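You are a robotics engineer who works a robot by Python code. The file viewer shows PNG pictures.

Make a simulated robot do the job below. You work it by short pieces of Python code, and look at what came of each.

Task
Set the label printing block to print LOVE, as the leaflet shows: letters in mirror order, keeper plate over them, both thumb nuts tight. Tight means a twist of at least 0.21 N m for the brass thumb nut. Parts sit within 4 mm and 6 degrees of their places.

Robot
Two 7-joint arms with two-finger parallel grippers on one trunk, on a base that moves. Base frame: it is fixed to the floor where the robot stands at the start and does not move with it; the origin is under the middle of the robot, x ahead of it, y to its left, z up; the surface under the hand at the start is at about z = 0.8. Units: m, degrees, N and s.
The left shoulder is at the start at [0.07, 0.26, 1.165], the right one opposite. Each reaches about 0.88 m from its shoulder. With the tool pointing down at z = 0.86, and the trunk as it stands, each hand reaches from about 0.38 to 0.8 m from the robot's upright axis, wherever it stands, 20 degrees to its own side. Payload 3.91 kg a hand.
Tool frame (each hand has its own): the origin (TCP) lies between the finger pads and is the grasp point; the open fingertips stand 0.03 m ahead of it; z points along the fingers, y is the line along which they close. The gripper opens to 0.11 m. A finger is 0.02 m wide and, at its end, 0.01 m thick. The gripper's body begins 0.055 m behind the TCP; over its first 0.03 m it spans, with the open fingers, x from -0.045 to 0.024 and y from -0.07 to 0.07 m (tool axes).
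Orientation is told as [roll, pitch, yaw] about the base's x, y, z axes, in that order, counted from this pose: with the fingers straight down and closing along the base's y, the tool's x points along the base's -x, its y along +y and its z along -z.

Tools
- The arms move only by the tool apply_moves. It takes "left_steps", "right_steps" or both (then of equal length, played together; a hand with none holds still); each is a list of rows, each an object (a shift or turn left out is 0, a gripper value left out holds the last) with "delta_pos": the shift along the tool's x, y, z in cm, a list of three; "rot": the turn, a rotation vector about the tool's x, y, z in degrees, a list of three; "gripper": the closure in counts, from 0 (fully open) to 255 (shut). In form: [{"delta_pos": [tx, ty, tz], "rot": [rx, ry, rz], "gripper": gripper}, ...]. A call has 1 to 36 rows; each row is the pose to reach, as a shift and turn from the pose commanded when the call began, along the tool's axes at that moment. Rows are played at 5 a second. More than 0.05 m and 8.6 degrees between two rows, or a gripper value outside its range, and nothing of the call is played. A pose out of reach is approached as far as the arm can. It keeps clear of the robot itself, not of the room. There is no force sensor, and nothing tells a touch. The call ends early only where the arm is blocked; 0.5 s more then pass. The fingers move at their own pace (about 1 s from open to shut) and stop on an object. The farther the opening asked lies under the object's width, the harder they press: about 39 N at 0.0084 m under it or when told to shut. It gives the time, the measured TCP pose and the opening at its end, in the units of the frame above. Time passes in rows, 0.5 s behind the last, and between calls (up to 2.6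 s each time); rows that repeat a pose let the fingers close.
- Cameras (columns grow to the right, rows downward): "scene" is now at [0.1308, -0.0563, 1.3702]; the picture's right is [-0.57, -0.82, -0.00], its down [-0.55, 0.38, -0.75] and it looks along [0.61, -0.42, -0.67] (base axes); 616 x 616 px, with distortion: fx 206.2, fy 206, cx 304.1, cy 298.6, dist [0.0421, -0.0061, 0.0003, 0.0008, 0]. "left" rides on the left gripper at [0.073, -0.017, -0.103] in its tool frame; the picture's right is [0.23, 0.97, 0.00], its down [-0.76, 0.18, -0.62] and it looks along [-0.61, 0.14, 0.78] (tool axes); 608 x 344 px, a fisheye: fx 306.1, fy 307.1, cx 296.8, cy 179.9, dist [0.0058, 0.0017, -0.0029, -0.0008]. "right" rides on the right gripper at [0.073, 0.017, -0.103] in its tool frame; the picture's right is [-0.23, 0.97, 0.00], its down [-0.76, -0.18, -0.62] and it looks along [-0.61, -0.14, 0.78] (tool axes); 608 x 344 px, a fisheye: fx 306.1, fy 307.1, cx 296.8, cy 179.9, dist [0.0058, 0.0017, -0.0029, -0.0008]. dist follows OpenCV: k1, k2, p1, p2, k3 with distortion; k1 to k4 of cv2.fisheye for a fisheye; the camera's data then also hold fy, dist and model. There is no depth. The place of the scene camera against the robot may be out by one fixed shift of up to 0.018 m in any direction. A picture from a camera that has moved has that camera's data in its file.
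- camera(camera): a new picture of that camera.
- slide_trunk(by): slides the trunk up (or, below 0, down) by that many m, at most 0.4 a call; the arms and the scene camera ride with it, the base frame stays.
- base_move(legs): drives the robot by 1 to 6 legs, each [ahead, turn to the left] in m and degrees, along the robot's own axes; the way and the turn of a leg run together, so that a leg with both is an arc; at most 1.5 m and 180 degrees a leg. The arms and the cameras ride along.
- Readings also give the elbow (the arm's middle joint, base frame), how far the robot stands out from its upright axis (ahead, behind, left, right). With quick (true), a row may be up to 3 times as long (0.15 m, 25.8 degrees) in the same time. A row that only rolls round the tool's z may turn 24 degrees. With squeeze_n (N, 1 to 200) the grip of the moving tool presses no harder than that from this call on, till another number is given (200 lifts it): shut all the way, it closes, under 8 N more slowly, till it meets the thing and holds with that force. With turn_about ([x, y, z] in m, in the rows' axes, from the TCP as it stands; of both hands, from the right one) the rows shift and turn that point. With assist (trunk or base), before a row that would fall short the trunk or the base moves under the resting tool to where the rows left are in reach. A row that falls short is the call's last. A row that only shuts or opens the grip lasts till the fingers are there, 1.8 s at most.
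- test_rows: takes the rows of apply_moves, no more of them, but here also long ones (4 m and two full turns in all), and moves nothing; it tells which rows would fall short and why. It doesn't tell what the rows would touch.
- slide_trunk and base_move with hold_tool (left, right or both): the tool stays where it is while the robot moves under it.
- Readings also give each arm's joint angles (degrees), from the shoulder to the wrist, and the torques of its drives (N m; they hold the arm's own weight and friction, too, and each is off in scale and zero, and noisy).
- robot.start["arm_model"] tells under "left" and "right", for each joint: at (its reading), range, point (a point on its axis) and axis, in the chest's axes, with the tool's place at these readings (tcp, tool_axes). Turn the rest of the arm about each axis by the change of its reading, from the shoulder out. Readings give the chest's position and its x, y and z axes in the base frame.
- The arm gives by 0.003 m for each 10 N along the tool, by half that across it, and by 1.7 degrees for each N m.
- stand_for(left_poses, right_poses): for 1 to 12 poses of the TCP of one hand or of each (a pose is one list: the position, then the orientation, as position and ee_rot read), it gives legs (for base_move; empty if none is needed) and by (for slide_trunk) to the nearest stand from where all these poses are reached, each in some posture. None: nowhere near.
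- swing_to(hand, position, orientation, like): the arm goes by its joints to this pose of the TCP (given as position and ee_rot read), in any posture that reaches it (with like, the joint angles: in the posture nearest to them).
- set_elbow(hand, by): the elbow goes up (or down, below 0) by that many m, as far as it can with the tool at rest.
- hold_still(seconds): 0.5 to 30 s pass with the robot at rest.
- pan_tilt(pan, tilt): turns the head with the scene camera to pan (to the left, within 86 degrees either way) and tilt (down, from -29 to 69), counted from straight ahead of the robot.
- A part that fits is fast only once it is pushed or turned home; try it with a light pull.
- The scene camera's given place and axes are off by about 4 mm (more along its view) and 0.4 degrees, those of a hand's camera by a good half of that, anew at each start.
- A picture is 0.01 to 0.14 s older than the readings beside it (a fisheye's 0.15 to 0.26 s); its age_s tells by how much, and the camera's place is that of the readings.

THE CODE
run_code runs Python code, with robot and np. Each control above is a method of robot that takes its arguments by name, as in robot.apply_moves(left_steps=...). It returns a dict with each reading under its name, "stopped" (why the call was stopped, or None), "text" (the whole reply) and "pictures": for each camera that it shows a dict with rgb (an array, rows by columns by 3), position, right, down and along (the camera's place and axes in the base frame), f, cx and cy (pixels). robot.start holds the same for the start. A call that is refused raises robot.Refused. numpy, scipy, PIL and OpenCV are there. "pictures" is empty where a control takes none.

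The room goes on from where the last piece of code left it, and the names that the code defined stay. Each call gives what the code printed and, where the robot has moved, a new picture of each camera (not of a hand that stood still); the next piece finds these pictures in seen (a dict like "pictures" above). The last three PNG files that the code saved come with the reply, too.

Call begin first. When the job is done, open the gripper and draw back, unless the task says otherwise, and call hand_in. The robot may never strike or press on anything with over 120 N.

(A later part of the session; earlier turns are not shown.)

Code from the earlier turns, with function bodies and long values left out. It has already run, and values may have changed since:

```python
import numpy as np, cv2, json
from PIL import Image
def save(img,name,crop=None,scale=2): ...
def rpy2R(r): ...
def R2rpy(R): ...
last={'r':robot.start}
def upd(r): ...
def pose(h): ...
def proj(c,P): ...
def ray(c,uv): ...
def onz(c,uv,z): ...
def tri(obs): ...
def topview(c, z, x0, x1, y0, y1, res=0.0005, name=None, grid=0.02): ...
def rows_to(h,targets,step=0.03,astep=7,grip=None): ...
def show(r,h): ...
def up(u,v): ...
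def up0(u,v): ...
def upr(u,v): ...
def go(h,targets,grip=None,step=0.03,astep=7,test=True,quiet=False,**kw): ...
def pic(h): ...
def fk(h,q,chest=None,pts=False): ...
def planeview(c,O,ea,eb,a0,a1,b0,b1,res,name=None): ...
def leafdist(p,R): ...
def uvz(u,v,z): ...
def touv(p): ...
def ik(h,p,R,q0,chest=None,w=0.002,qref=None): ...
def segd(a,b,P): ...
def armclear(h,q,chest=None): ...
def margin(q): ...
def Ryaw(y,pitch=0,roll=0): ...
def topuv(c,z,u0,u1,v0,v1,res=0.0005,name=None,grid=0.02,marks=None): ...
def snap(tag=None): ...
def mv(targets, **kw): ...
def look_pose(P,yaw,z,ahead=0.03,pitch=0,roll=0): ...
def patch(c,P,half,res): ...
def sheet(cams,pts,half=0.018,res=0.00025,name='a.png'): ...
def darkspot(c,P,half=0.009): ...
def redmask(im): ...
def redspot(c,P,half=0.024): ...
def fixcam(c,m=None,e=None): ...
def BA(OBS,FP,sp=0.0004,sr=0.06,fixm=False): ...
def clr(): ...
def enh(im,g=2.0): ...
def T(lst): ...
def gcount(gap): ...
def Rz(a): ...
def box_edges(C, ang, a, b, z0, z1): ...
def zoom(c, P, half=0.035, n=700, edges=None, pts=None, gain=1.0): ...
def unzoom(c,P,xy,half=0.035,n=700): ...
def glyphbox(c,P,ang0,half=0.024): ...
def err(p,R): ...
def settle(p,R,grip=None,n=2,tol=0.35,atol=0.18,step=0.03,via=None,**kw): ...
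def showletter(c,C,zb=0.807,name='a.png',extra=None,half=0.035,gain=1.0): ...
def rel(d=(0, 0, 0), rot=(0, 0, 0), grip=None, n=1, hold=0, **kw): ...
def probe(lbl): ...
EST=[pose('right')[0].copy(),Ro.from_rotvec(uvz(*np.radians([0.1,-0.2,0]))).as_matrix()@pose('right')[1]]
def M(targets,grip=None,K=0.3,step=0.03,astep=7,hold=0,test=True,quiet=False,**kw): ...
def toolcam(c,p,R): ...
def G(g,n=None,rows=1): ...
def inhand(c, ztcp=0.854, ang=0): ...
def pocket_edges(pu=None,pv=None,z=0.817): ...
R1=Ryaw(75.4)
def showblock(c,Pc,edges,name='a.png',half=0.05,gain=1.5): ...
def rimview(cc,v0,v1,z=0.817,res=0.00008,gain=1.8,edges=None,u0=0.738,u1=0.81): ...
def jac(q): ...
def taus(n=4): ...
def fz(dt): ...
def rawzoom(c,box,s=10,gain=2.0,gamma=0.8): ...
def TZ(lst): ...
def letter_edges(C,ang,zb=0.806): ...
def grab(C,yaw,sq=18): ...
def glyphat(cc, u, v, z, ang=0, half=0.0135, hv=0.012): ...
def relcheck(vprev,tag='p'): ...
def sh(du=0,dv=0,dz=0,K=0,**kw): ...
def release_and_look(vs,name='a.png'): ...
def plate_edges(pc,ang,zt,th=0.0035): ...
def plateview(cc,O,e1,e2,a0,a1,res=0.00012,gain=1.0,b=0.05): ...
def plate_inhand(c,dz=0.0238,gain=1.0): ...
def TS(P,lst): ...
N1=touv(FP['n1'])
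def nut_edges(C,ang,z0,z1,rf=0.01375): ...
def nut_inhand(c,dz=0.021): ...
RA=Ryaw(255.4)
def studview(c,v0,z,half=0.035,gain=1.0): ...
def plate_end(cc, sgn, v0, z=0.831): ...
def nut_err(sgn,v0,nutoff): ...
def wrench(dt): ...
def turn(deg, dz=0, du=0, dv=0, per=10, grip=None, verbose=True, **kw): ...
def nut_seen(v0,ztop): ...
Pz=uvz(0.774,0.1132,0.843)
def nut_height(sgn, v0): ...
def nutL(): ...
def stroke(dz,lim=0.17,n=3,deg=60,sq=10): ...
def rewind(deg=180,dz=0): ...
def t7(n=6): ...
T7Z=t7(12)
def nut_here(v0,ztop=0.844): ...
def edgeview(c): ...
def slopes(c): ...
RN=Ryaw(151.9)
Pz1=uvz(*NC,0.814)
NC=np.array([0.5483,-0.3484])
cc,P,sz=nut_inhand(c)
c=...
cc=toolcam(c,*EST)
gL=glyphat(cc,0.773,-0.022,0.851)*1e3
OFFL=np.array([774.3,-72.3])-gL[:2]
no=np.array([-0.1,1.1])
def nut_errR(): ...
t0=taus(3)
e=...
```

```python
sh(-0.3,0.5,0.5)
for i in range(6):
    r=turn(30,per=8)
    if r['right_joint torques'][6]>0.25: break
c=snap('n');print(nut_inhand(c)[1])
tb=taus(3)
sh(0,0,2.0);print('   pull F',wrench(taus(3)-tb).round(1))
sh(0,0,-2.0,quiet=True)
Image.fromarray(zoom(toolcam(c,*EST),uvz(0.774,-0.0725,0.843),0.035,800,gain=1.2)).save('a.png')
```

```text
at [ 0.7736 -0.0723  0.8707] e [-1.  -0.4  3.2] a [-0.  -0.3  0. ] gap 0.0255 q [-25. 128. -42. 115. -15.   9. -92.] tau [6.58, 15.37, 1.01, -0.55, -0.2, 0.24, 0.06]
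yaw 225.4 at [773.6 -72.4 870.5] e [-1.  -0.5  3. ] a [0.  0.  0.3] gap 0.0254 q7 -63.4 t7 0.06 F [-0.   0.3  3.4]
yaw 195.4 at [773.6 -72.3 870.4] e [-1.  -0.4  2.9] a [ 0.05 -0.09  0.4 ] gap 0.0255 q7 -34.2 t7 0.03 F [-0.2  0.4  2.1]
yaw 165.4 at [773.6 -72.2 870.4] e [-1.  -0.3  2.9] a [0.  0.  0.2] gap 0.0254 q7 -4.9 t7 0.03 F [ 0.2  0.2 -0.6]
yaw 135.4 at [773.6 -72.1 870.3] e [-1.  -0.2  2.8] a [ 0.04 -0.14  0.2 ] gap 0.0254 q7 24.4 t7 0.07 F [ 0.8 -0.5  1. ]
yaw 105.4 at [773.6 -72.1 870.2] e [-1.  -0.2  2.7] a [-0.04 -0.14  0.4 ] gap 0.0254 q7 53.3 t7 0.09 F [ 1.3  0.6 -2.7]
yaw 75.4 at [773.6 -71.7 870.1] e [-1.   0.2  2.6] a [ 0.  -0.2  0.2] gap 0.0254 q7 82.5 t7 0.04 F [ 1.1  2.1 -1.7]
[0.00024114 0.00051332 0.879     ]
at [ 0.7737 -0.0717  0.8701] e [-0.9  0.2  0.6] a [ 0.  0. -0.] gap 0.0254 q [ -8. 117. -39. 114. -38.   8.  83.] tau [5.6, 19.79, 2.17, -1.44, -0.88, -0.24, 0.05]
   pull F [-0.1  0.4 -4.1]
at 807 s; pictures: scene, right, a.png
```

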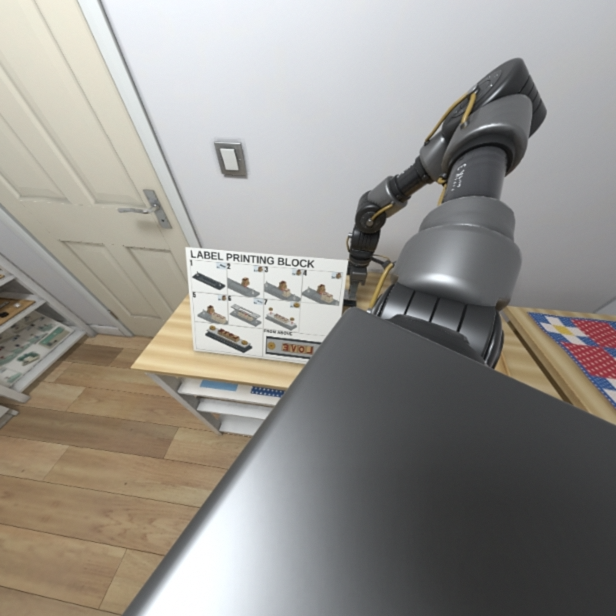

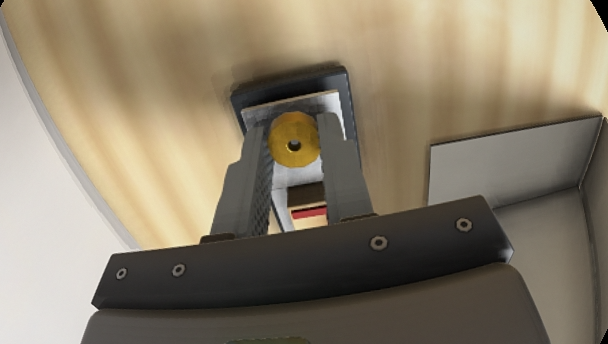

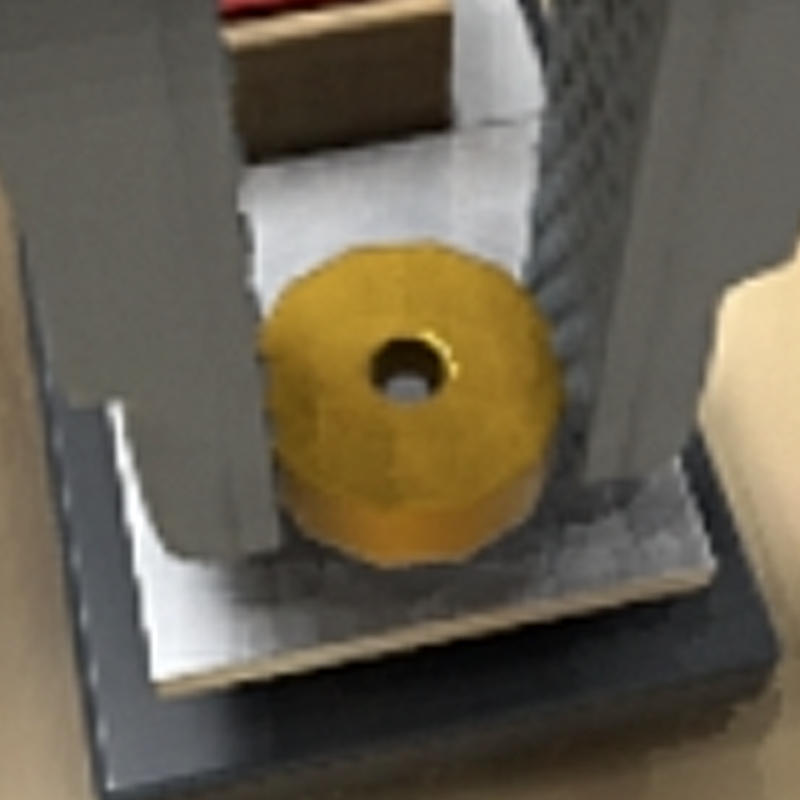

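```python
PzR=uvz(0.774,-0.0725,0.843);ims=[]
for k in range(6):
    rewind(180,dz=0.2 if k else -0.3)
    c=snap('n');ims.append(zoom(toolcam(c,*EST),PzR,0.022,270,gain=1.2))
    d,hit=stroke(-0.5,sq=12)
    if hit: break
print(touv(EST[0]),R2rpy(EST[1]));clr()
Image.fromarray(np.hstack(ims)).save('a.png')
```

```text
stroke [(867.5, 0.09, 0.0256), (867.3, 0.05, 0.0256), (867.1, 0.06, 0.0256)]
  stroke [(867.0, 0.01, 0.0253), (866.8, 0.1, 0.0257), (866.7, 0.1, 0.0257)]
  stroke [(865.3, 0.03, 0.0256), (865.2, -0.01, 0.0256), (865.1, 0.1, 0.0256)]
  stroke [(867.0, 0.09, 0.0255), (867.0, 0.03, 0.0259), (866.9, 0.08, 0.0256)]
  stroke [(865.9, 0.06, 0.0256), (866.8, 0.06, 0.0256), (866.6, 0.05, 0.0256)]
  stroke [(864.3, 0.06, 0.0254), (864.7, 0.03, 0.0254), (864.8, 0.02, 0.0254)]
[ 0.774596 -0.071937  0.8652  ] [ 0.   0.  75.4]
   leaflet clearance of axes: upper 0.246 fore 0.138 wrist 0.129 hand 0.132 cam 0.186 elbow [ 0.692 -0.208  1.307] j5 [ 0.765 -0.072  1.131]
at 872 s; pictures: scene, right, a.png
```

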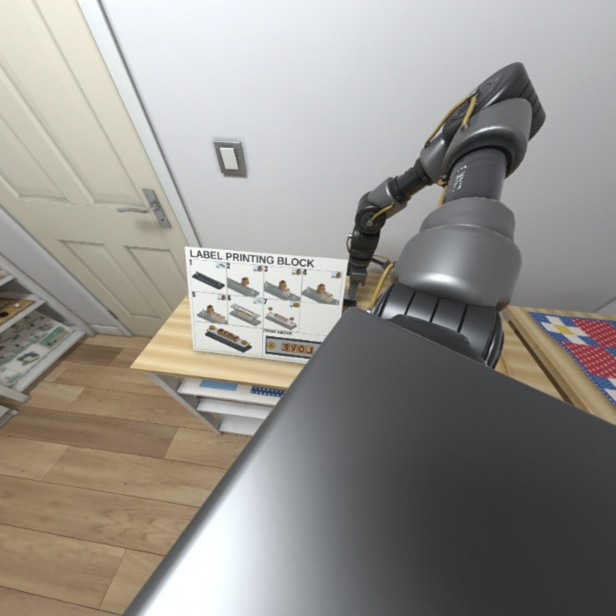

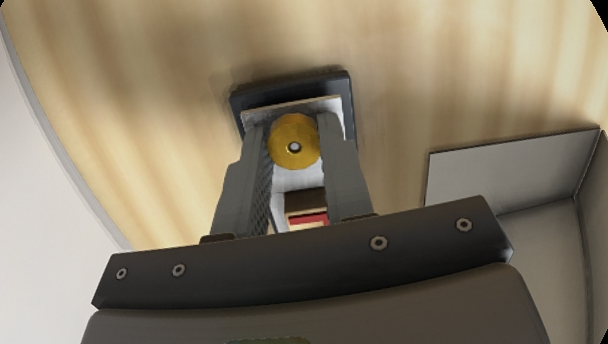

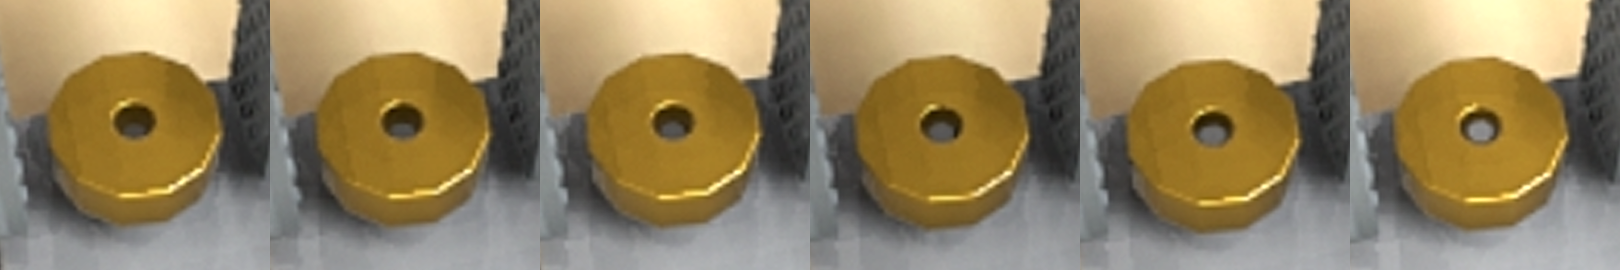

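```python
rewind(180,dz=0.4)
d,hit=stroke(-0.5,n=6,deg=30,sq=15)
yawR=R2rpy(EST[1])[2]%360
def goto_nut(v0,yaw):
    upd(robot.apply_moves(right_steps=[{'gripper':gcount(0.038)}]*3))
    p=touv(EST[0]);y0=R2rpy(EST[1])[2]%360
    M([(uvz(p[0],p[1],0.905),EST[1])],step=0.015,quiet=True)
    ym=(y0+yaw)/2
    M([(uvz(0.774,(p[1]+v0)/2,0.905),Ryaw(ym))],quiet=True)
    M([(uvz(0.774,v0,0.905),Ryaw(yaw))],quiet=True)
    M([(uvz(0.774,v0,0.882),Ryaw(yaw))],step=0.012,quiet=True)
    P,cc=nut_here(v0,0.8455);assert np.linalg.norm(P[:2]-[0.774,v0])<0.004
    M([(uvz(P[0],P[1],0.869),Ryaw(yaw))],step=0.005,K=0,quiet=True)
    P,cc=nut_here(v0,0.8455);assert np.linalg.norm(P[:2]-[0.774,v0])<0.004
    M([(uvz(P[0],P[1],0.8655),Ryaw(yaw))],step=0.005,K=0)
    clr();return cc
cc=goto_nut(0.1135,270.4)
Image.fromarray(zoom(cc,Pz,0.035,700,gain=1.2)).save('a.png')
```

```text
stroke [(864.9, 0.05, 0.0258), (864.9, -0.01, 0.0258), (864.8, 0.05, 0.0258), (864.7, 0.06, 0.0258), (864.6, 0.09, 0.0258), (864.5, 0.11, 0.0258)]
   nut centre [774.2 113.4] d 6.1 tcp [773.8 113.5 881.8]
   nut centre [774.3 113.3] d 6.1 tcp [774.2 113.4 869. ]
at [0.7735 0.1132 0.8651] e [-0.8 -0.1 -0.4] a [-0.03  0.1   0.  ] gap 0.0377 q [-48. 133.  -2. 104. -29.  15. -90.] tau [15.54, 9.86, 3.21, -2.69, 0.04, -0.09, 0.05]
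   leaflet clearance of axes: upper 0.212 fore 0.119 wrist 0.113 hand 0.120 cam 0.147 elbow [ 0.705 -0.023  1.318] j5 [0.755 0.107 1.13 ]
at 896 s; pictures: scene, right, a.png
```

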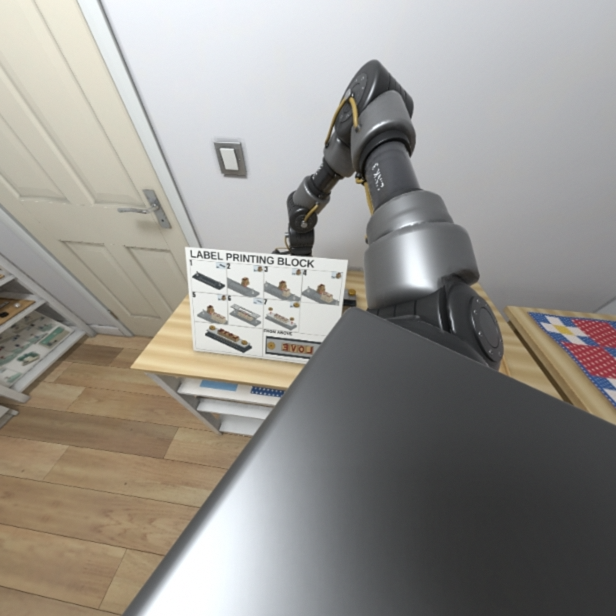

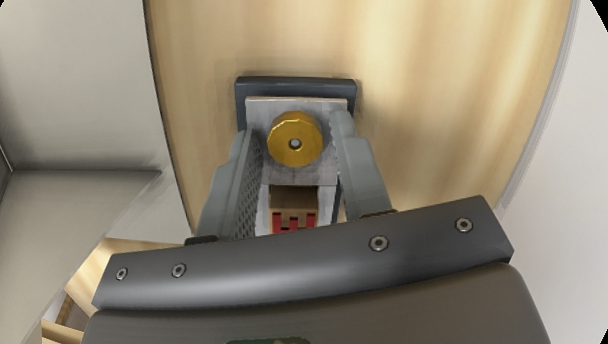

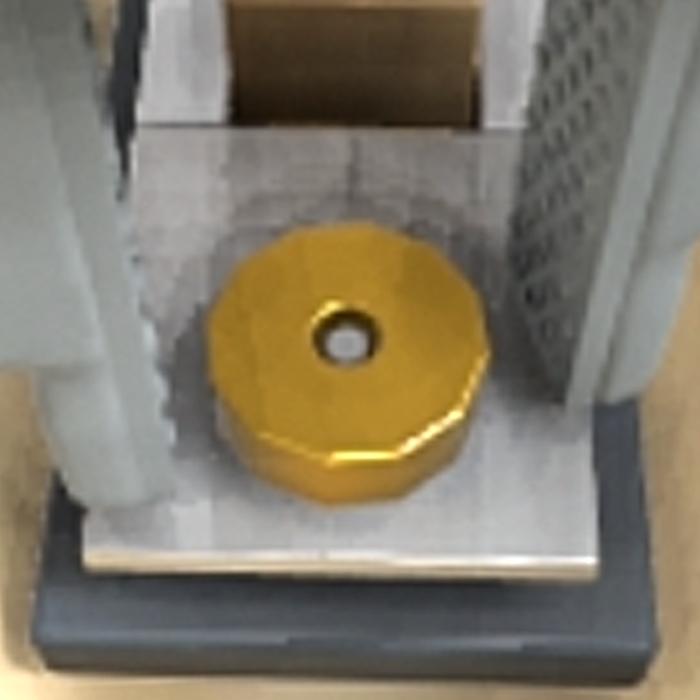

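```python
def tighten(maxdeg,lim,deg=15,sq=40,n=3):
    r=upd(robot.apply_moves(right_steps=[{'gripper':255}]*4,squeeze_n=sq));log=[];tot=0;t=0
    print('  gap',r['right_finger_gap'],end=' ')
    while tot+deg<=maxdeg+1e-6:
        turn(deg,dz=-deg/360,per=7.5,verbose=False);tot+=deg;t=t7(n)-T7Z
        if t>lim-0.03: t=(t*n+(t7(5)-T7Z)*5)/(n+5)
        log.append('%d:%.2f'%(tot,t))
        if t>lim: break
    print(' '.join(log),'gap',last['r']['right_finger_gap'],'lag',err(*EST)[1][2].round(2),'yaw',(R2rpy(EST[1])[2]%360).round(1))
    return tot,t
totL=0
for k in range(2):
    d,t=tighten(180,0.10,deg=30,sq=25);totL+=d
    if t>0.10 or k==1: break
    rewind(d,dz=0.5)
print(totL)
yawL=R2rpy(EST[1])[2]%360
```

```text
gap 0.0253 30:-0.03 60:-0.02 90:-0.03 120:-0.02 150:0.00 180:0.06 gap 0.0253 lag -0.2 yaw 90.4
  gap 0.0253 30:0.02 60:0.04 90:0.06 120:0.06 150:0.06 180:0.08 gap 0.0253 lag 0.0 yaw 90.4
360
at 941 s; pictures: scene, right
```

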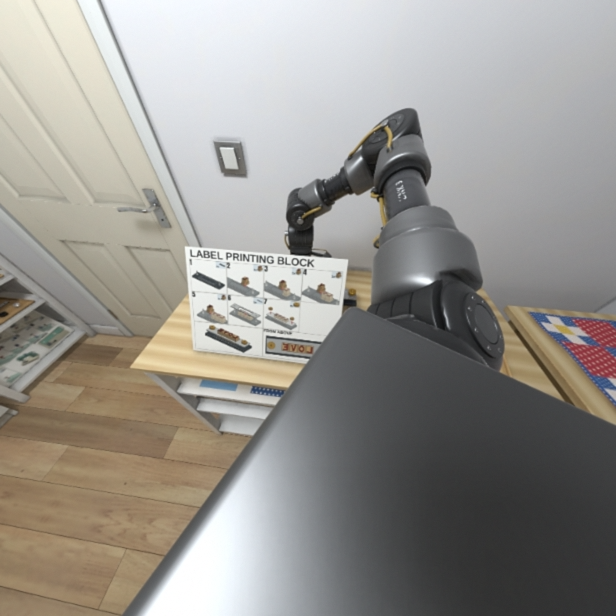

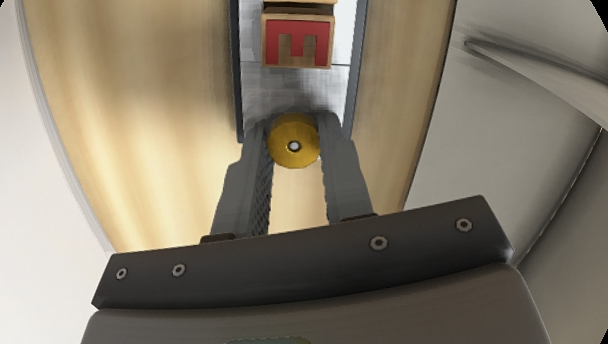

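```python
cc=goto_nut(-0.0722,255.4)
totR=0
d,t=tighten(180,0.13,deg=15,sq=40);totR+=d
yawR=R2rpy(EST[1])[2]%360
```

```text
nut centre [773.6 -71.5] d 5.5 tcp [774.1 -72.6 881.9]
   nut centre [773.3 -71.7] d 5.7 tcp [773.6 -71.5 869. ]
at [ 0.7726 -0.0725  0.865 ] e [-0.6 -0.8 -0.5] a [-0.1  0.1 -0.1] gap 0.0382 q [  2. 111. -39. 114. -48.   6. -99.] tau [5.62, 20.45, 4.83, -1.43, 0.0, -0.04, 0.03]
   leaflet clearance of axes: upper 0.246 fore 0.140 wrist 0.128 hand 0.130 cam 0.165 elbow [ 0.691 -0.233  1.285] j5 [ 0.766 -0.07   1.134]
  gap 0.0249 15:0.02 30:0.06 45:0.09 60:0.09 75:0.09 90:0.10 105:0.09 120:0.10 135:0.11 150:0.13 gap 0.0249 lag 0.1 yaw 105.4
at 992 s; pictures: scene, right
```

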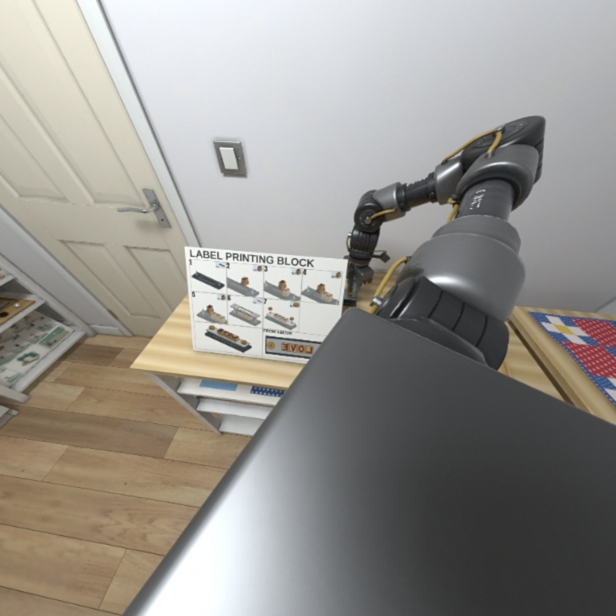

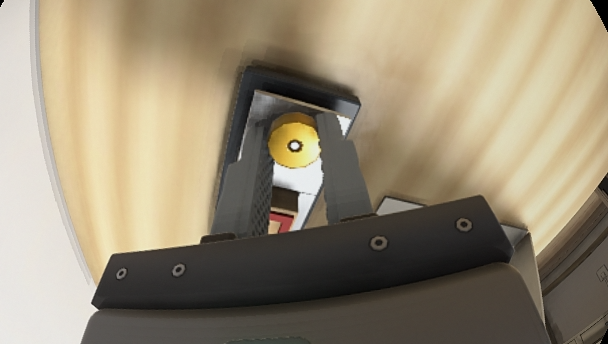

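```python
rewind(150,dz=0.4)
base=[]
for i in range(10):
    turn(15,per=7.5,verbose=False);base.append(t7(5)-T7Z)
print(np.round(base,3),np.mean(base).round(3))
back=[]
for i in range(5):
    turn(-15,per=7.5,verbose=False);back.append(t7(5)-T7Z)
print(np.round(back,3),np.mean(back).round(3),R2rpy(EST[1])[2]%360)
c=snap('e');cc=toolcam(c,*EST)
Image.fromarray(rimview(cc,-0.1,0.14,z=0.831,res=0.00016,gain=1.0,u0=0.735,u1=0.825)).save('a.png')
```

```text
[-0.014 -0.004 -0.002 -0.01   0.002 -0.004  0.002  0.004 -0.004 -0.012] -0.004
[0.012 0.012 0.02  0.008 0.014] 0.013 180.4
at 1047 s; pictures: scene, right, a.png
```

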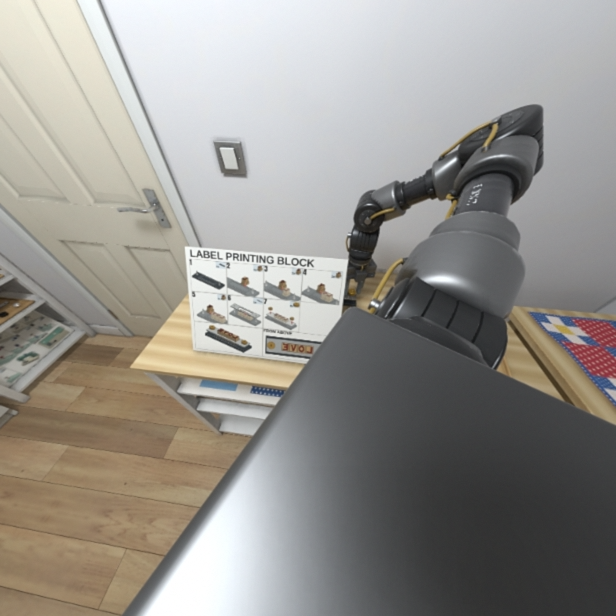

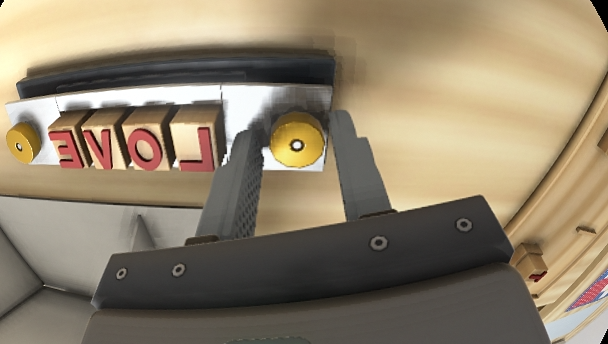

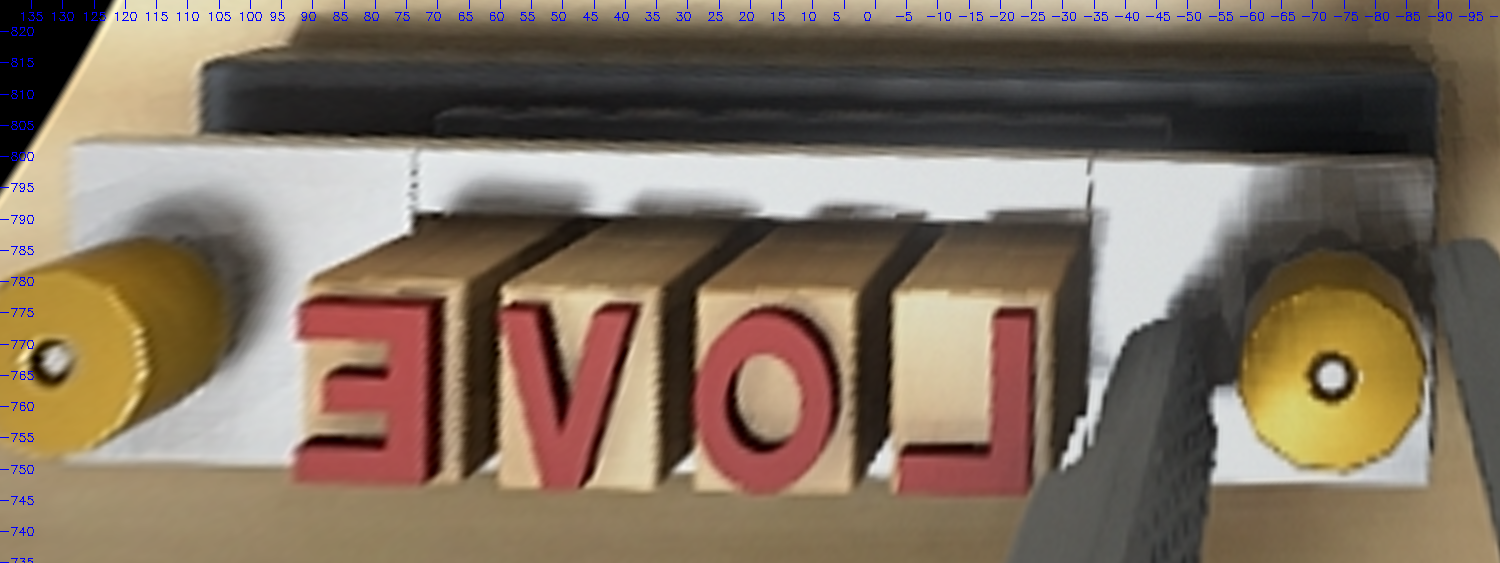

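```python
def start_yaw(y): 
    while y+45<=272: y+=45
    return y
def session(v0,yflat,lim,maxdeg,sq=45,deg=10):
    y=start_yaw(yflat);goto_nut(v0,y);tot=0
    while tot<maxdeg:
        d,t=tighten(min(maxdeg-tot,int((y-70)//deg*deg)),lim,deg=deg,sq=sq);tot+=d
        yflat=R2rpy(EST[1])[2]%360
        if t>lim or tot>=maxdeg: break
        y=start_yaw(yflat);rewind(y-yflat,dz=d/360)
    return tot,t,yflat
d,t,yawL=session(0.1135,yawL,0.19,180);totL+=d;print(d,t,totL,totR)
```

```text
nut centre [774.7 113.1] d 5.8 tcp [774.  113.3 881.7]
   nut centre [774.4 113.5] d 5.9 tcp [774.7 113.1 869. ]
at [0.7737 0.1136 0.8669] e [-0.7  0.1  1.4] a [-0.03  0.1  -0.1 ] gap 0.0381 q [-48. 125.  11. 103. -44.  13. -94.] tau [15.33, 10.22, 4.67, -2.32, 0.01, -0.07, 0.01]
   leaflet clearance of axes: upper 0.194 fore 0.121 wrist 0.114 hand 0.119 cam 0.147 elbow [ 0.718 -0.059  1.288] j5 [0.756 0.111 1.131]
  gap 0.0251 10:0.10 20:0.13 30:0.10 40:0.14 50:0.12 60:0.14 70:0.15 80:0.14 90:0.15 100:0.12 110:0.13 120:0.16 130:0.48 gap 0.0259 lag 0.8 yaw 140.4
130 0.47624999999999995 490 150
at 1100 s; pictures: scene, right
```

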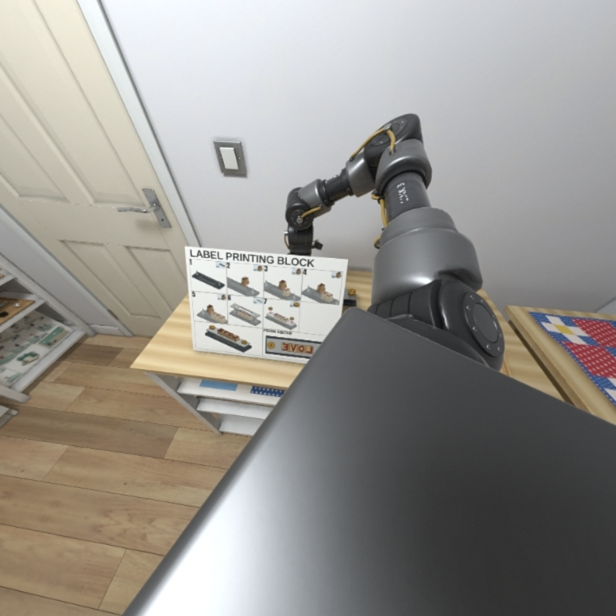

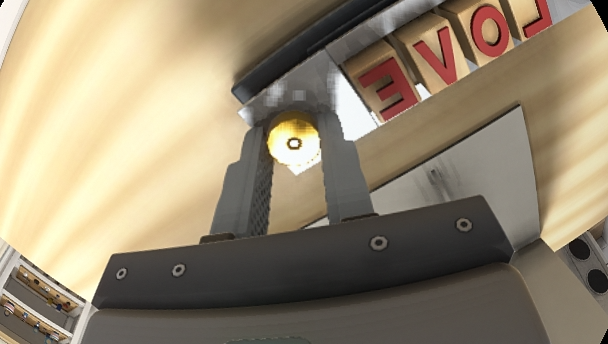

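```python
print('holding',(t7(6)-T7Z).round(3))
upd(robot.apply_moves(right_steps=[{'gripper':gcount(0.038)}]*3))
print('released',(t7(4)-T7Z).round(3))
c=snap('e');cc=toolcam(c,*EST)
Image.fromarray(rimview(cc,-0.06,0.145,z=0.831,res=0.00016,gain=1.0,u0=0.735,u1=0.825)).save('a.png')
y=start_yaw(yawR);goto_nut(-0.0722,y)
d,t=tighten(120,0.28,deg=4,sq=45);totR+=d;yawR=R2rpy(EST[1])[2]%360;print(d,t,totL,totR)
```

```text
holding 0.432
released 0.02
   nut centre [773.5 -72.6] d 5.6 tcp [773.7 -71.9 882.2]
   nut centre [773.1 -73.2] d 5.7 tcp [773.5 -72.6 869. ]
at [ 0.7721 -0.0734  0.866 ] e [-0.9 -0.2  0.5] a [ 0.08  0.29 -0.1 ] gap 0.0378 q [  8. 109. -42. 113. -53.   5. -86.] tau [5.06, 20.37, 5.3, -1.23, 0.03, -0.08, 0.04]
   leaflet clearance of axes: upper 0.246 fore 0.140 wrist 0.129 hand 0.130 cam 0.183 elbow [ 0.689 -0.247  1.27 ] j5 [ 0.767 -0.073  1.133]
  gap 0.025 4:0.17 8:0.21 12:0.20 16:0.21 20:0.23 24:0.22 28:0.19 32:0.23 36:0.20 40:0.21 44:0.19 48:0.22 52:0.23 56:0.19 60:0.25 64:0.24 68:0.21 72:0.15 76:0.12 80:0.03 84:-0.06 88:-0.14 92:0.15 96:0.25 100:0.23 104:0.25 108:0.25 112:0.23 116:0.24 120:0.21 gap 0.0271 lag 0.4 yaw 120.4
120 0.21 490 270
at 1192 s; pictures: scene, right, a.png
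```

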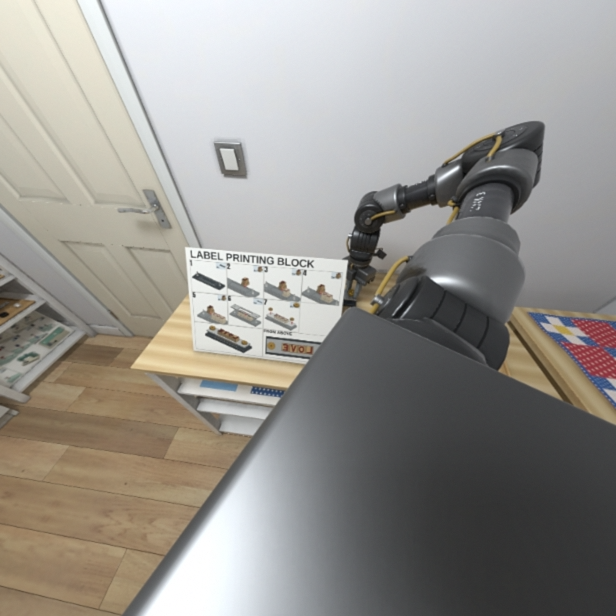

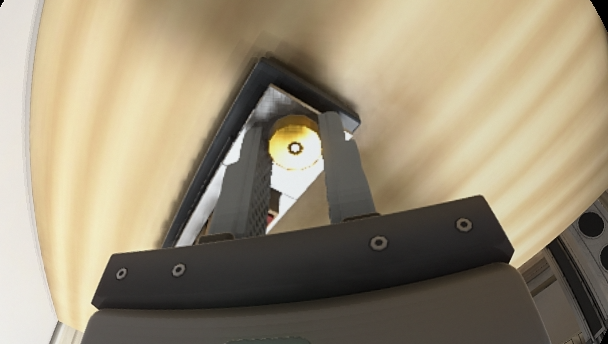

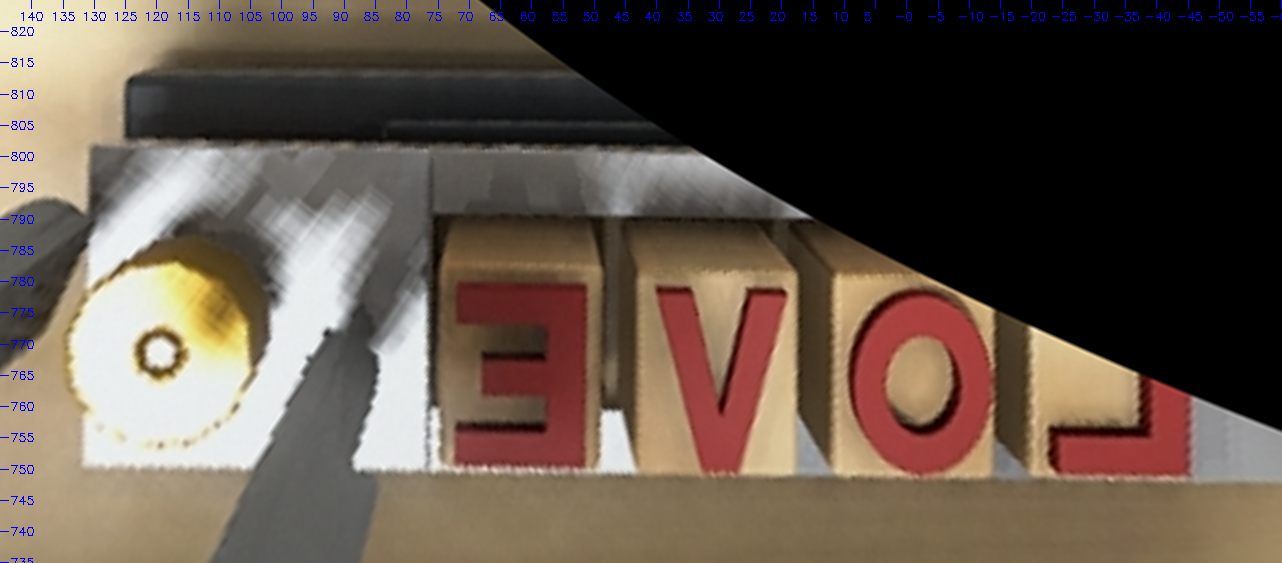

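```python
upd(robot.apply_moves(right_steps=[{'gripper':gcount(0.038)}]*3))
turn(-(224-120.4),per=18,dz=-0.6,verbose=False)
P,cc=nut_here(-0.0722,0.8455)
sh((P[0]-touv(EST[0])[0])*1e3*0.8,(P[1]-touv(EST[0])[1])*1e3*0.8,0)
P,cc=nut_here(-0.0722,0.8455)
A=zoom(cc,PzR,0.03,700,gain=1.2)
r=G(255,200,4);print('twist',(t7(4)-T7Z).round(3))
for i in range(12):
    r=turn(2,verbose=False);ta=r['right_joint torques'][6]-T7Z;t=t7(3)-T7Z
    print(2*(i+1),'first %.2f then %.2f'%(ta,t),'gap',r['right_finger_gap'],last['r']['right_finger_gap'],'lag',err(*EST)[1][2].round(2),'F',np.array(last['r']['right_joint torques'])[[4,5]])
    if t>0.33 or r['right_finger_gap']>0.0264: break
c=snap('n')
Image.fromarray(np.hstack([A,zoom(toolcam(c,*EST),PzR,0.03,700,gain=1.2)])).save('a.png')
```

```text
nut centre [771.9 -72.1] d 5.8 tcp [773.1 -73.2 864.6]
at [ 0.7725 -0.0737  0.8641] e [ 0.4 -1.4 -0.5] a [-0.22  0.02  0.1 ] gap 0.0377 q [  8. 108. -42. 113. -54.   4. -69.] tau [5.05, 19.82, 5.24, -0.81, 0.01, -0.1, 0.1]
   nut centre [772.2 -72.3] d 5.9 tcp [772.1 -72.3 864.6]
gap 0.0256 None [ 0.7726 -0.0737  0.8638] [5.54, 20.57, 5.34, -1.09, 0.03, 0.23, 0.12]
twist 0.16
2 first 0.54 then 0.47 gap 0.0258 0.0258 lag 1.0 F [0.03 0.01]
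at 1203 s; pictures: scene, right, a.png
```

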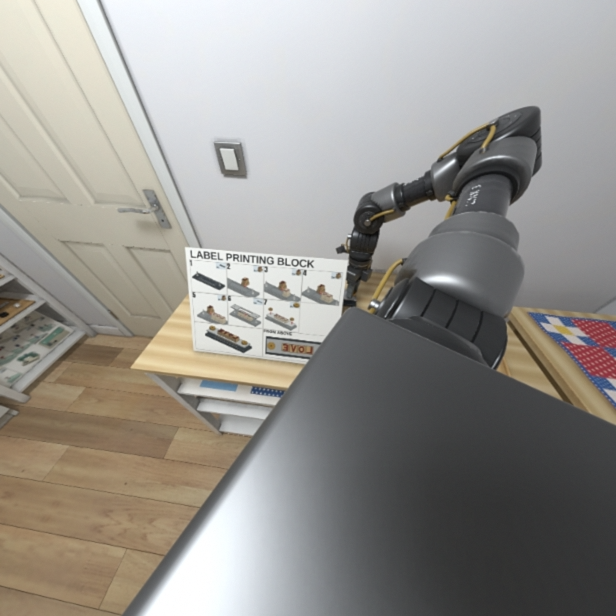

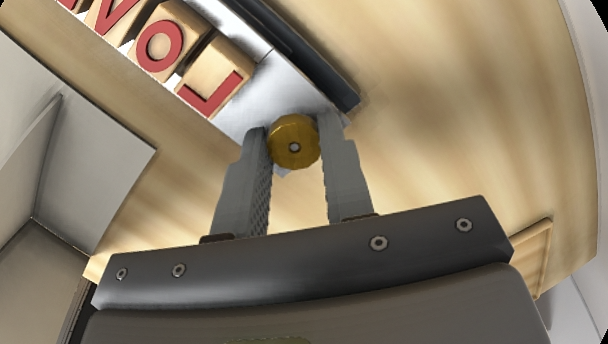

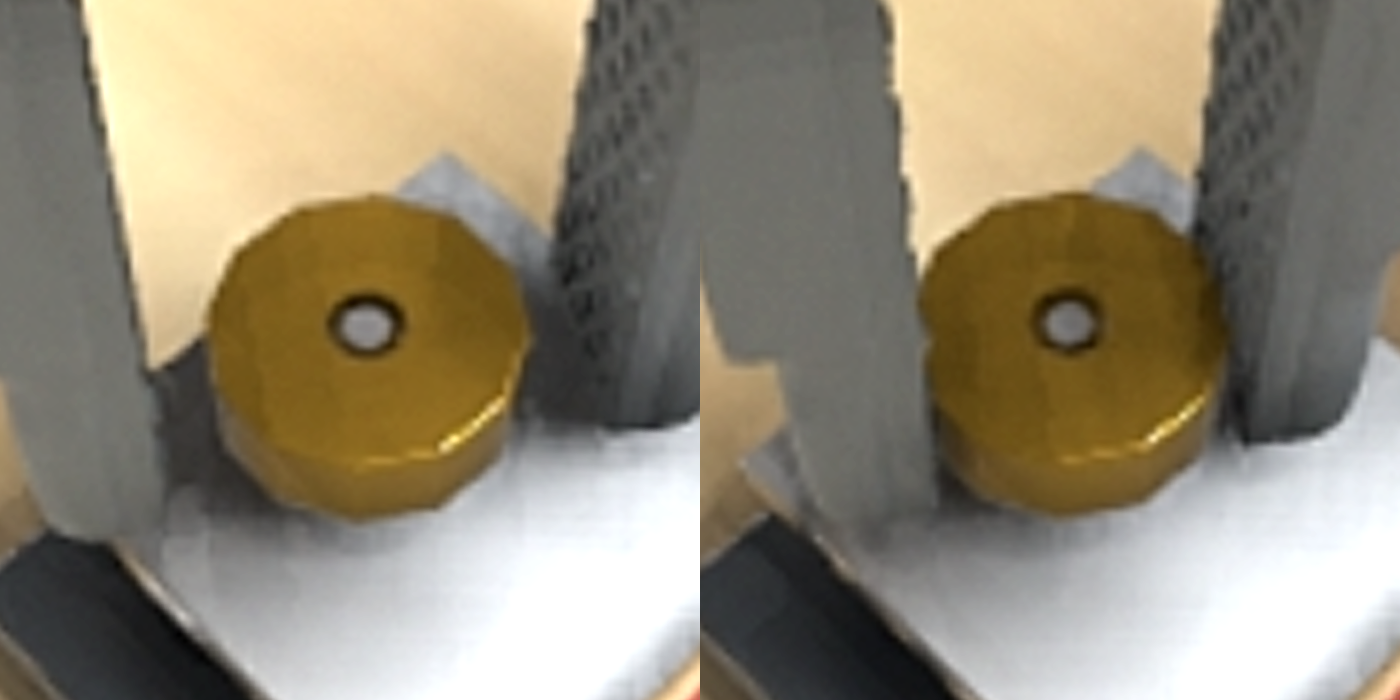

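```python
r=robot.apply_moves(right_steps=[{'gripper':gcount(0.038)}]*3)
upd(r)
print(r['text'])
print(yawL)
```

```text
time_s: 1204.0
left_position: [0.1819, 0.3473, 1.082]
left_ee_rot: [-0.1, 0.3, 47.9]
left_finger_gap: 0.11
left_joint angles: [144.5, 28.6, -119.9, 137.9, -54.4, 31.1, -163.4]
left_joint torques: [10.81, -2.29, 4.32, -2.52, -0.32, 0.25, 0.07]
left_elbow: [-0.0312, 0.4413, 1.4378]
right_position: [0.7294, -0.2661, 0.8646]
right_ee_rot: [0.0, -0.3, -138.0]
right_finger_gap: 0.0377
right_joint angles: [8.6, 108.1, -41.4, 113.1, -54.0, 4.7, -67.4]
right_joint torques: [5.29, 19.89, 5.66, -1.0, -0.04, -0.01, 0.05]
right_elbow: [0.6075, -0.4128, 1.271]
right joints allow a turn about the tool's z of: [240.0, -110.0]
trunk travel left (down, up): [-0.675, 0.265]
robot x, y, heading: [0.0927, -0.052, 47.8]
stands out: [0.409, 0.284, 0.494, 0.694]
chest position: [0.0897, -0.0514, 1.1665]
chest axes: [[0.6696, 0.7428, -0.0001], [-0.7428, 0.6696, 0.0002], [0.0002, -0.0001, 1.0]]
head pan, tilt: [-55.0, 45.0]
140.39999999999998
at 1204 s; pictures: scene, right
```

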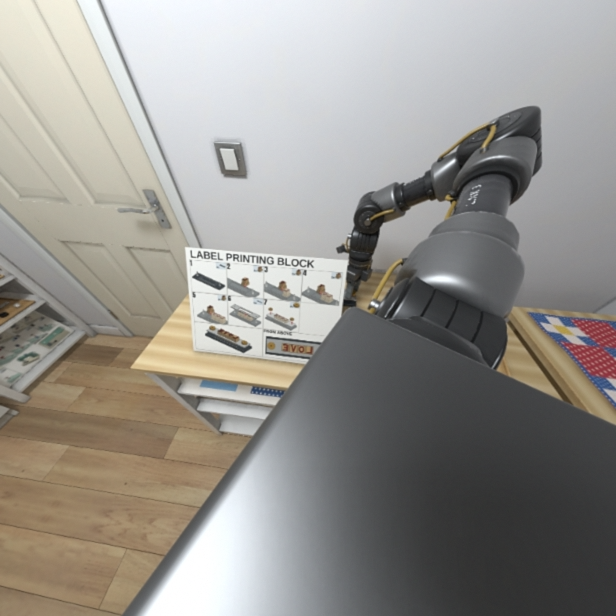

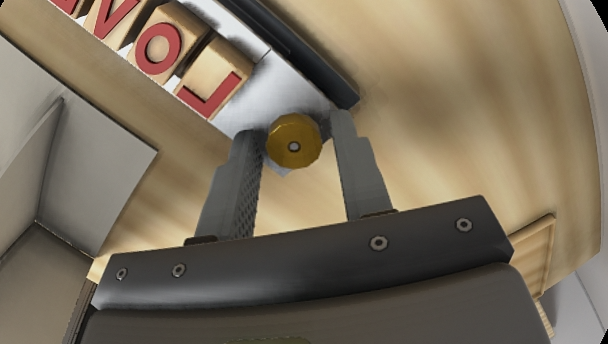

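```python
cc=goto_nut(0.1135,232.0)
print('baseline',t7(4)-T7Z)
```

```text
nut centre [774.8 114.5] d 5.9 tcp [774.1 113.9 881.6]
   nut centre [775.  114.5] d 5.7 tcp [774.8 114.5 869. ]
at [0.7732 0.1133 0.866 ] e [-1.7 -1.2  0.5] a [-0.32  0.03 -0.1 ] gap 0.0377 q [-51. 122.  17. 103. -49.  11. -58.] tau [14.3, 9.69, 5.04, -2.16, 0.01, -0.1, -0.02]
   leaflet clearance of axes: upper 0.188 fore 0.124 wrist 0.116 hand 0.120 cam 0.193 elbow [ 0.726 -0.069  1.276] j5 [0.759 0.113 1.132]
baseline 0.0025000000000000022
at 1214 s; pictures: scene, right
```

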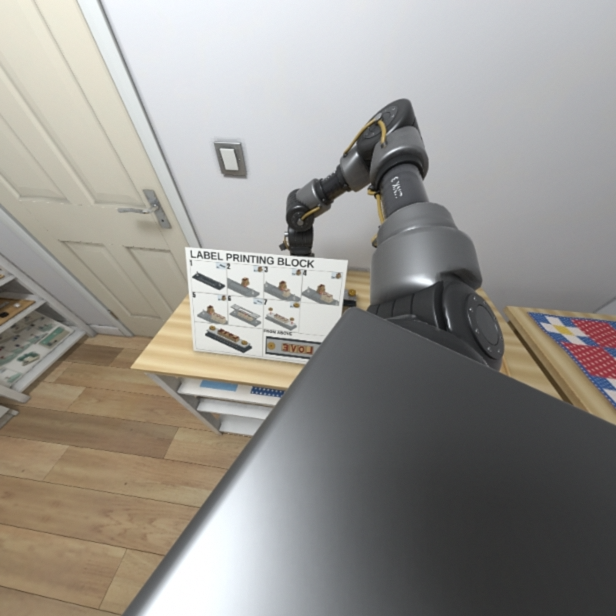

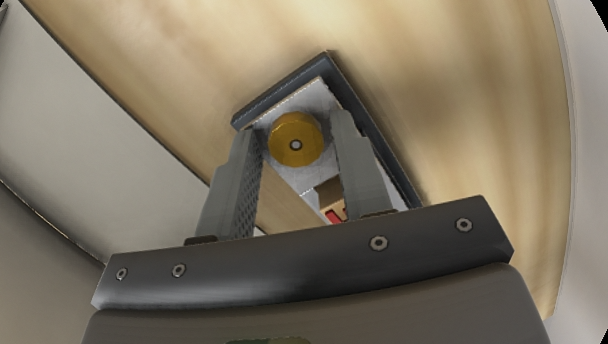

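```python
G(255,8,4)
print('twist',t7(4)-T7Z, err(*EST))
```

```text
gap 0.0263 None [0.7747 0.1133 0.8646] [15.18, 10.05, 5.28, -1.02, 0.01, 0.55, 0.04]
twist 0.08249999999999999 (array([-0.19211349, -1.21311078, -0.9       ]), array([ 0.05217539, -0.13144475,  0.09991268]))
at 1218 s; pictures: scene, right
```

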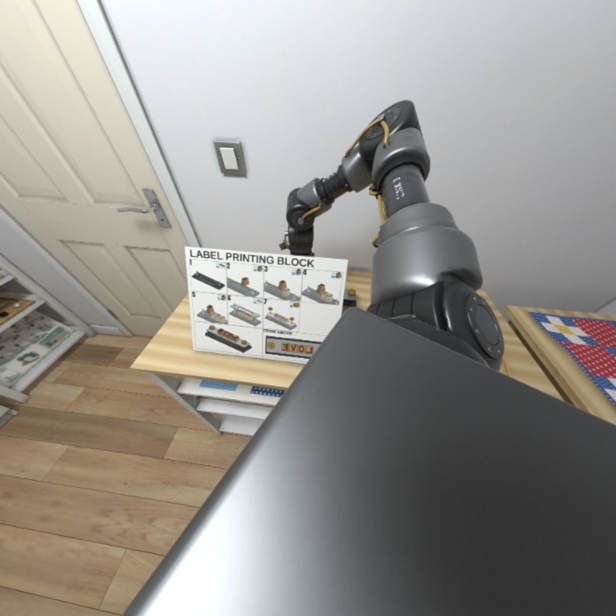

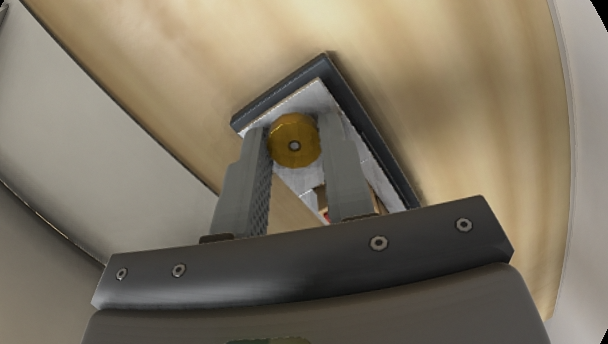

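```python
G(255,200,4)
tw=t7(4)-T7Z;print('twist',tw,err(*EST))
for k in range(6):
    if tw>0.33: break
    r=turn(1.5)
    tw=t7(4)-T7Z;print('twist',round(tw,3))
    if r['right_finger_gap']>0.0263: break
```

```text
gap 0.0257 None [0.7747 0.1132 0.8645] [13.96, 10.9, 5.39, -0.63, 0.1, 0.38, 0.23]
twist 0.20249999999999999 (array([-0.38565532, -1.26352465, -1.        ]), array([ 0.01351471, -0.22319894,  0.59982471]))
yaw 230.5 at [774.6 113.2 864.5] e [-0.4 -1.3 -1. ] a [ 0.1  -0.26  1.2 ] gap 0.0255 q7 -57.9 t7 0.52 F [  3.8  -0.1 -11.6]
twist 0.485
at 1223 s; pictures: scene
```

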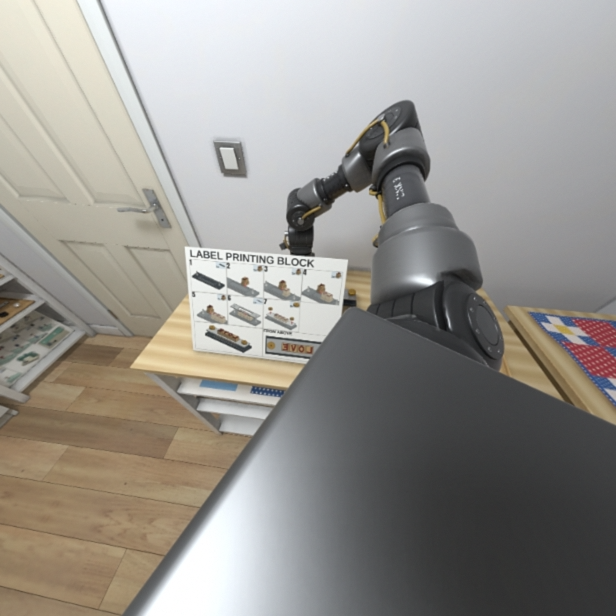

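```python
upd(robot.apply_moves(right_steps=[{'gripper':gcount(0.04)}]*4))
p=touv(EST[0])
M([(uvz(p[0],p[1],0.91),EST[1])],step=0.012)
M([(uvz(0.79,0.06,0.915),Ryaw(200))]);clr()
M([(uvz(0.80,0.02,0.915),Ryaw(165.4))],grip=0);clr()
upd(robot.hold_still(seconds=1.0))
c=snap()
im=rimview(toolcam(c,*EST),-0.11,0.15,z=0.831,res=0.00016,gain=1.0,u0=0.725,u1=0.83)
print(type(im))
```

```text
at [0.7744 0.1136 0.9103] e [-0.6 -0.9  0.3] a [ 0.15 -0.4  -0.1 ] gap 0.0408 q [-43. 122.  17. 105. -55.  14. -57.] tau [13.86, 12.61, 5.64, -2.66, -0.01, 0.03, 0.02]
at [0.7886 0.0596 0.9137] e [-1.4 -0.4 -1.3] a [0.53 0.12 0.  ] gap 0.0408 q [-33. 112.  12. 106. -63.  12. -35.] tau [10.92, 16.17, 6.41, -1.91, 0.05, 0.03, 0.08]
   leaflet clearance of axes: upper 0.208 fore 0.164 wrist 0.140 hand 0.135 cam 0.216 elbow [ 0.72  -0.151  1.274] j5 [0.773 0.057 1.18 ]
at [0.8006 0.0201 0.9149] e [ 0.6  0.1 -0.1] a [0.2 0.1 0.2] gap 0.1102 q [-22. 106.   6. 105. -70.  10.  -7.] tau [9.13, 19.03, 6.57, -1.13, 0.0, -0.02, 0.0]
   leaflet clearance of axes: upper 0.214 fore 0.173 wrist 0.149 hand 0.144 cam 0.228 elbow [ 0.714 -0.192  1.252] j5 [0.785 0.019 1.181]
<class 'numpy.ndarray'>
at 1230 s; pictures: scene, right
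```

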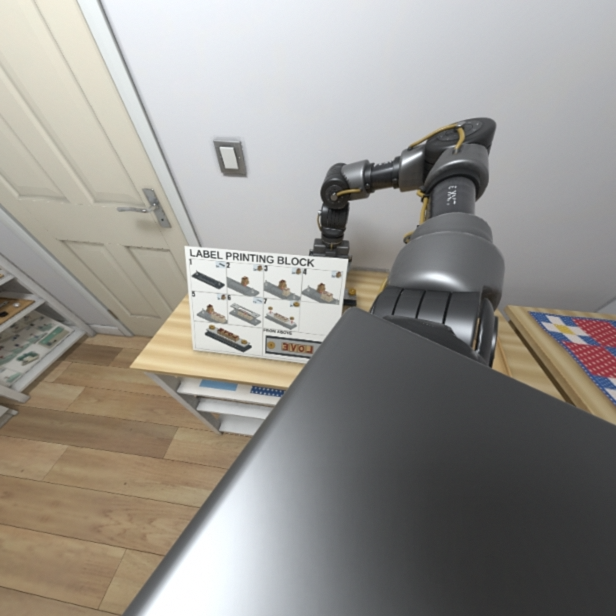

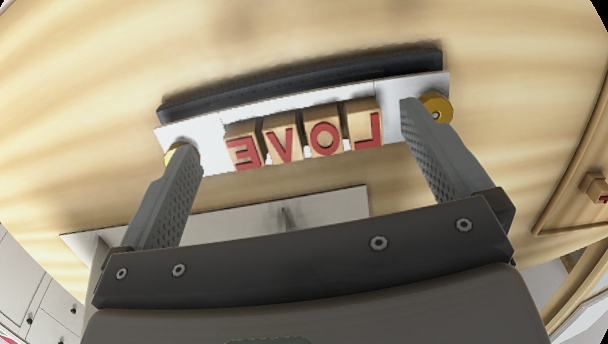

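```python
from PIL import Image
Image.fromarray(im.astype(np.uint8)).save('final_top.png')
s=seen['scene']['rgb']
Image.fromarray(s[240:370,180:360]).resize((1260,910),Image.LANCZOS).save('final_leaflet.png')
Image.fromarray(seen['right']['rgb'][30:200,130:480]).resize((1400,680),Image.LANCZOS).save('final_zoom.png')
```

```text
at 1230 s; pictures: final_top.png, final_leaflet.png, final_zoom.png
```

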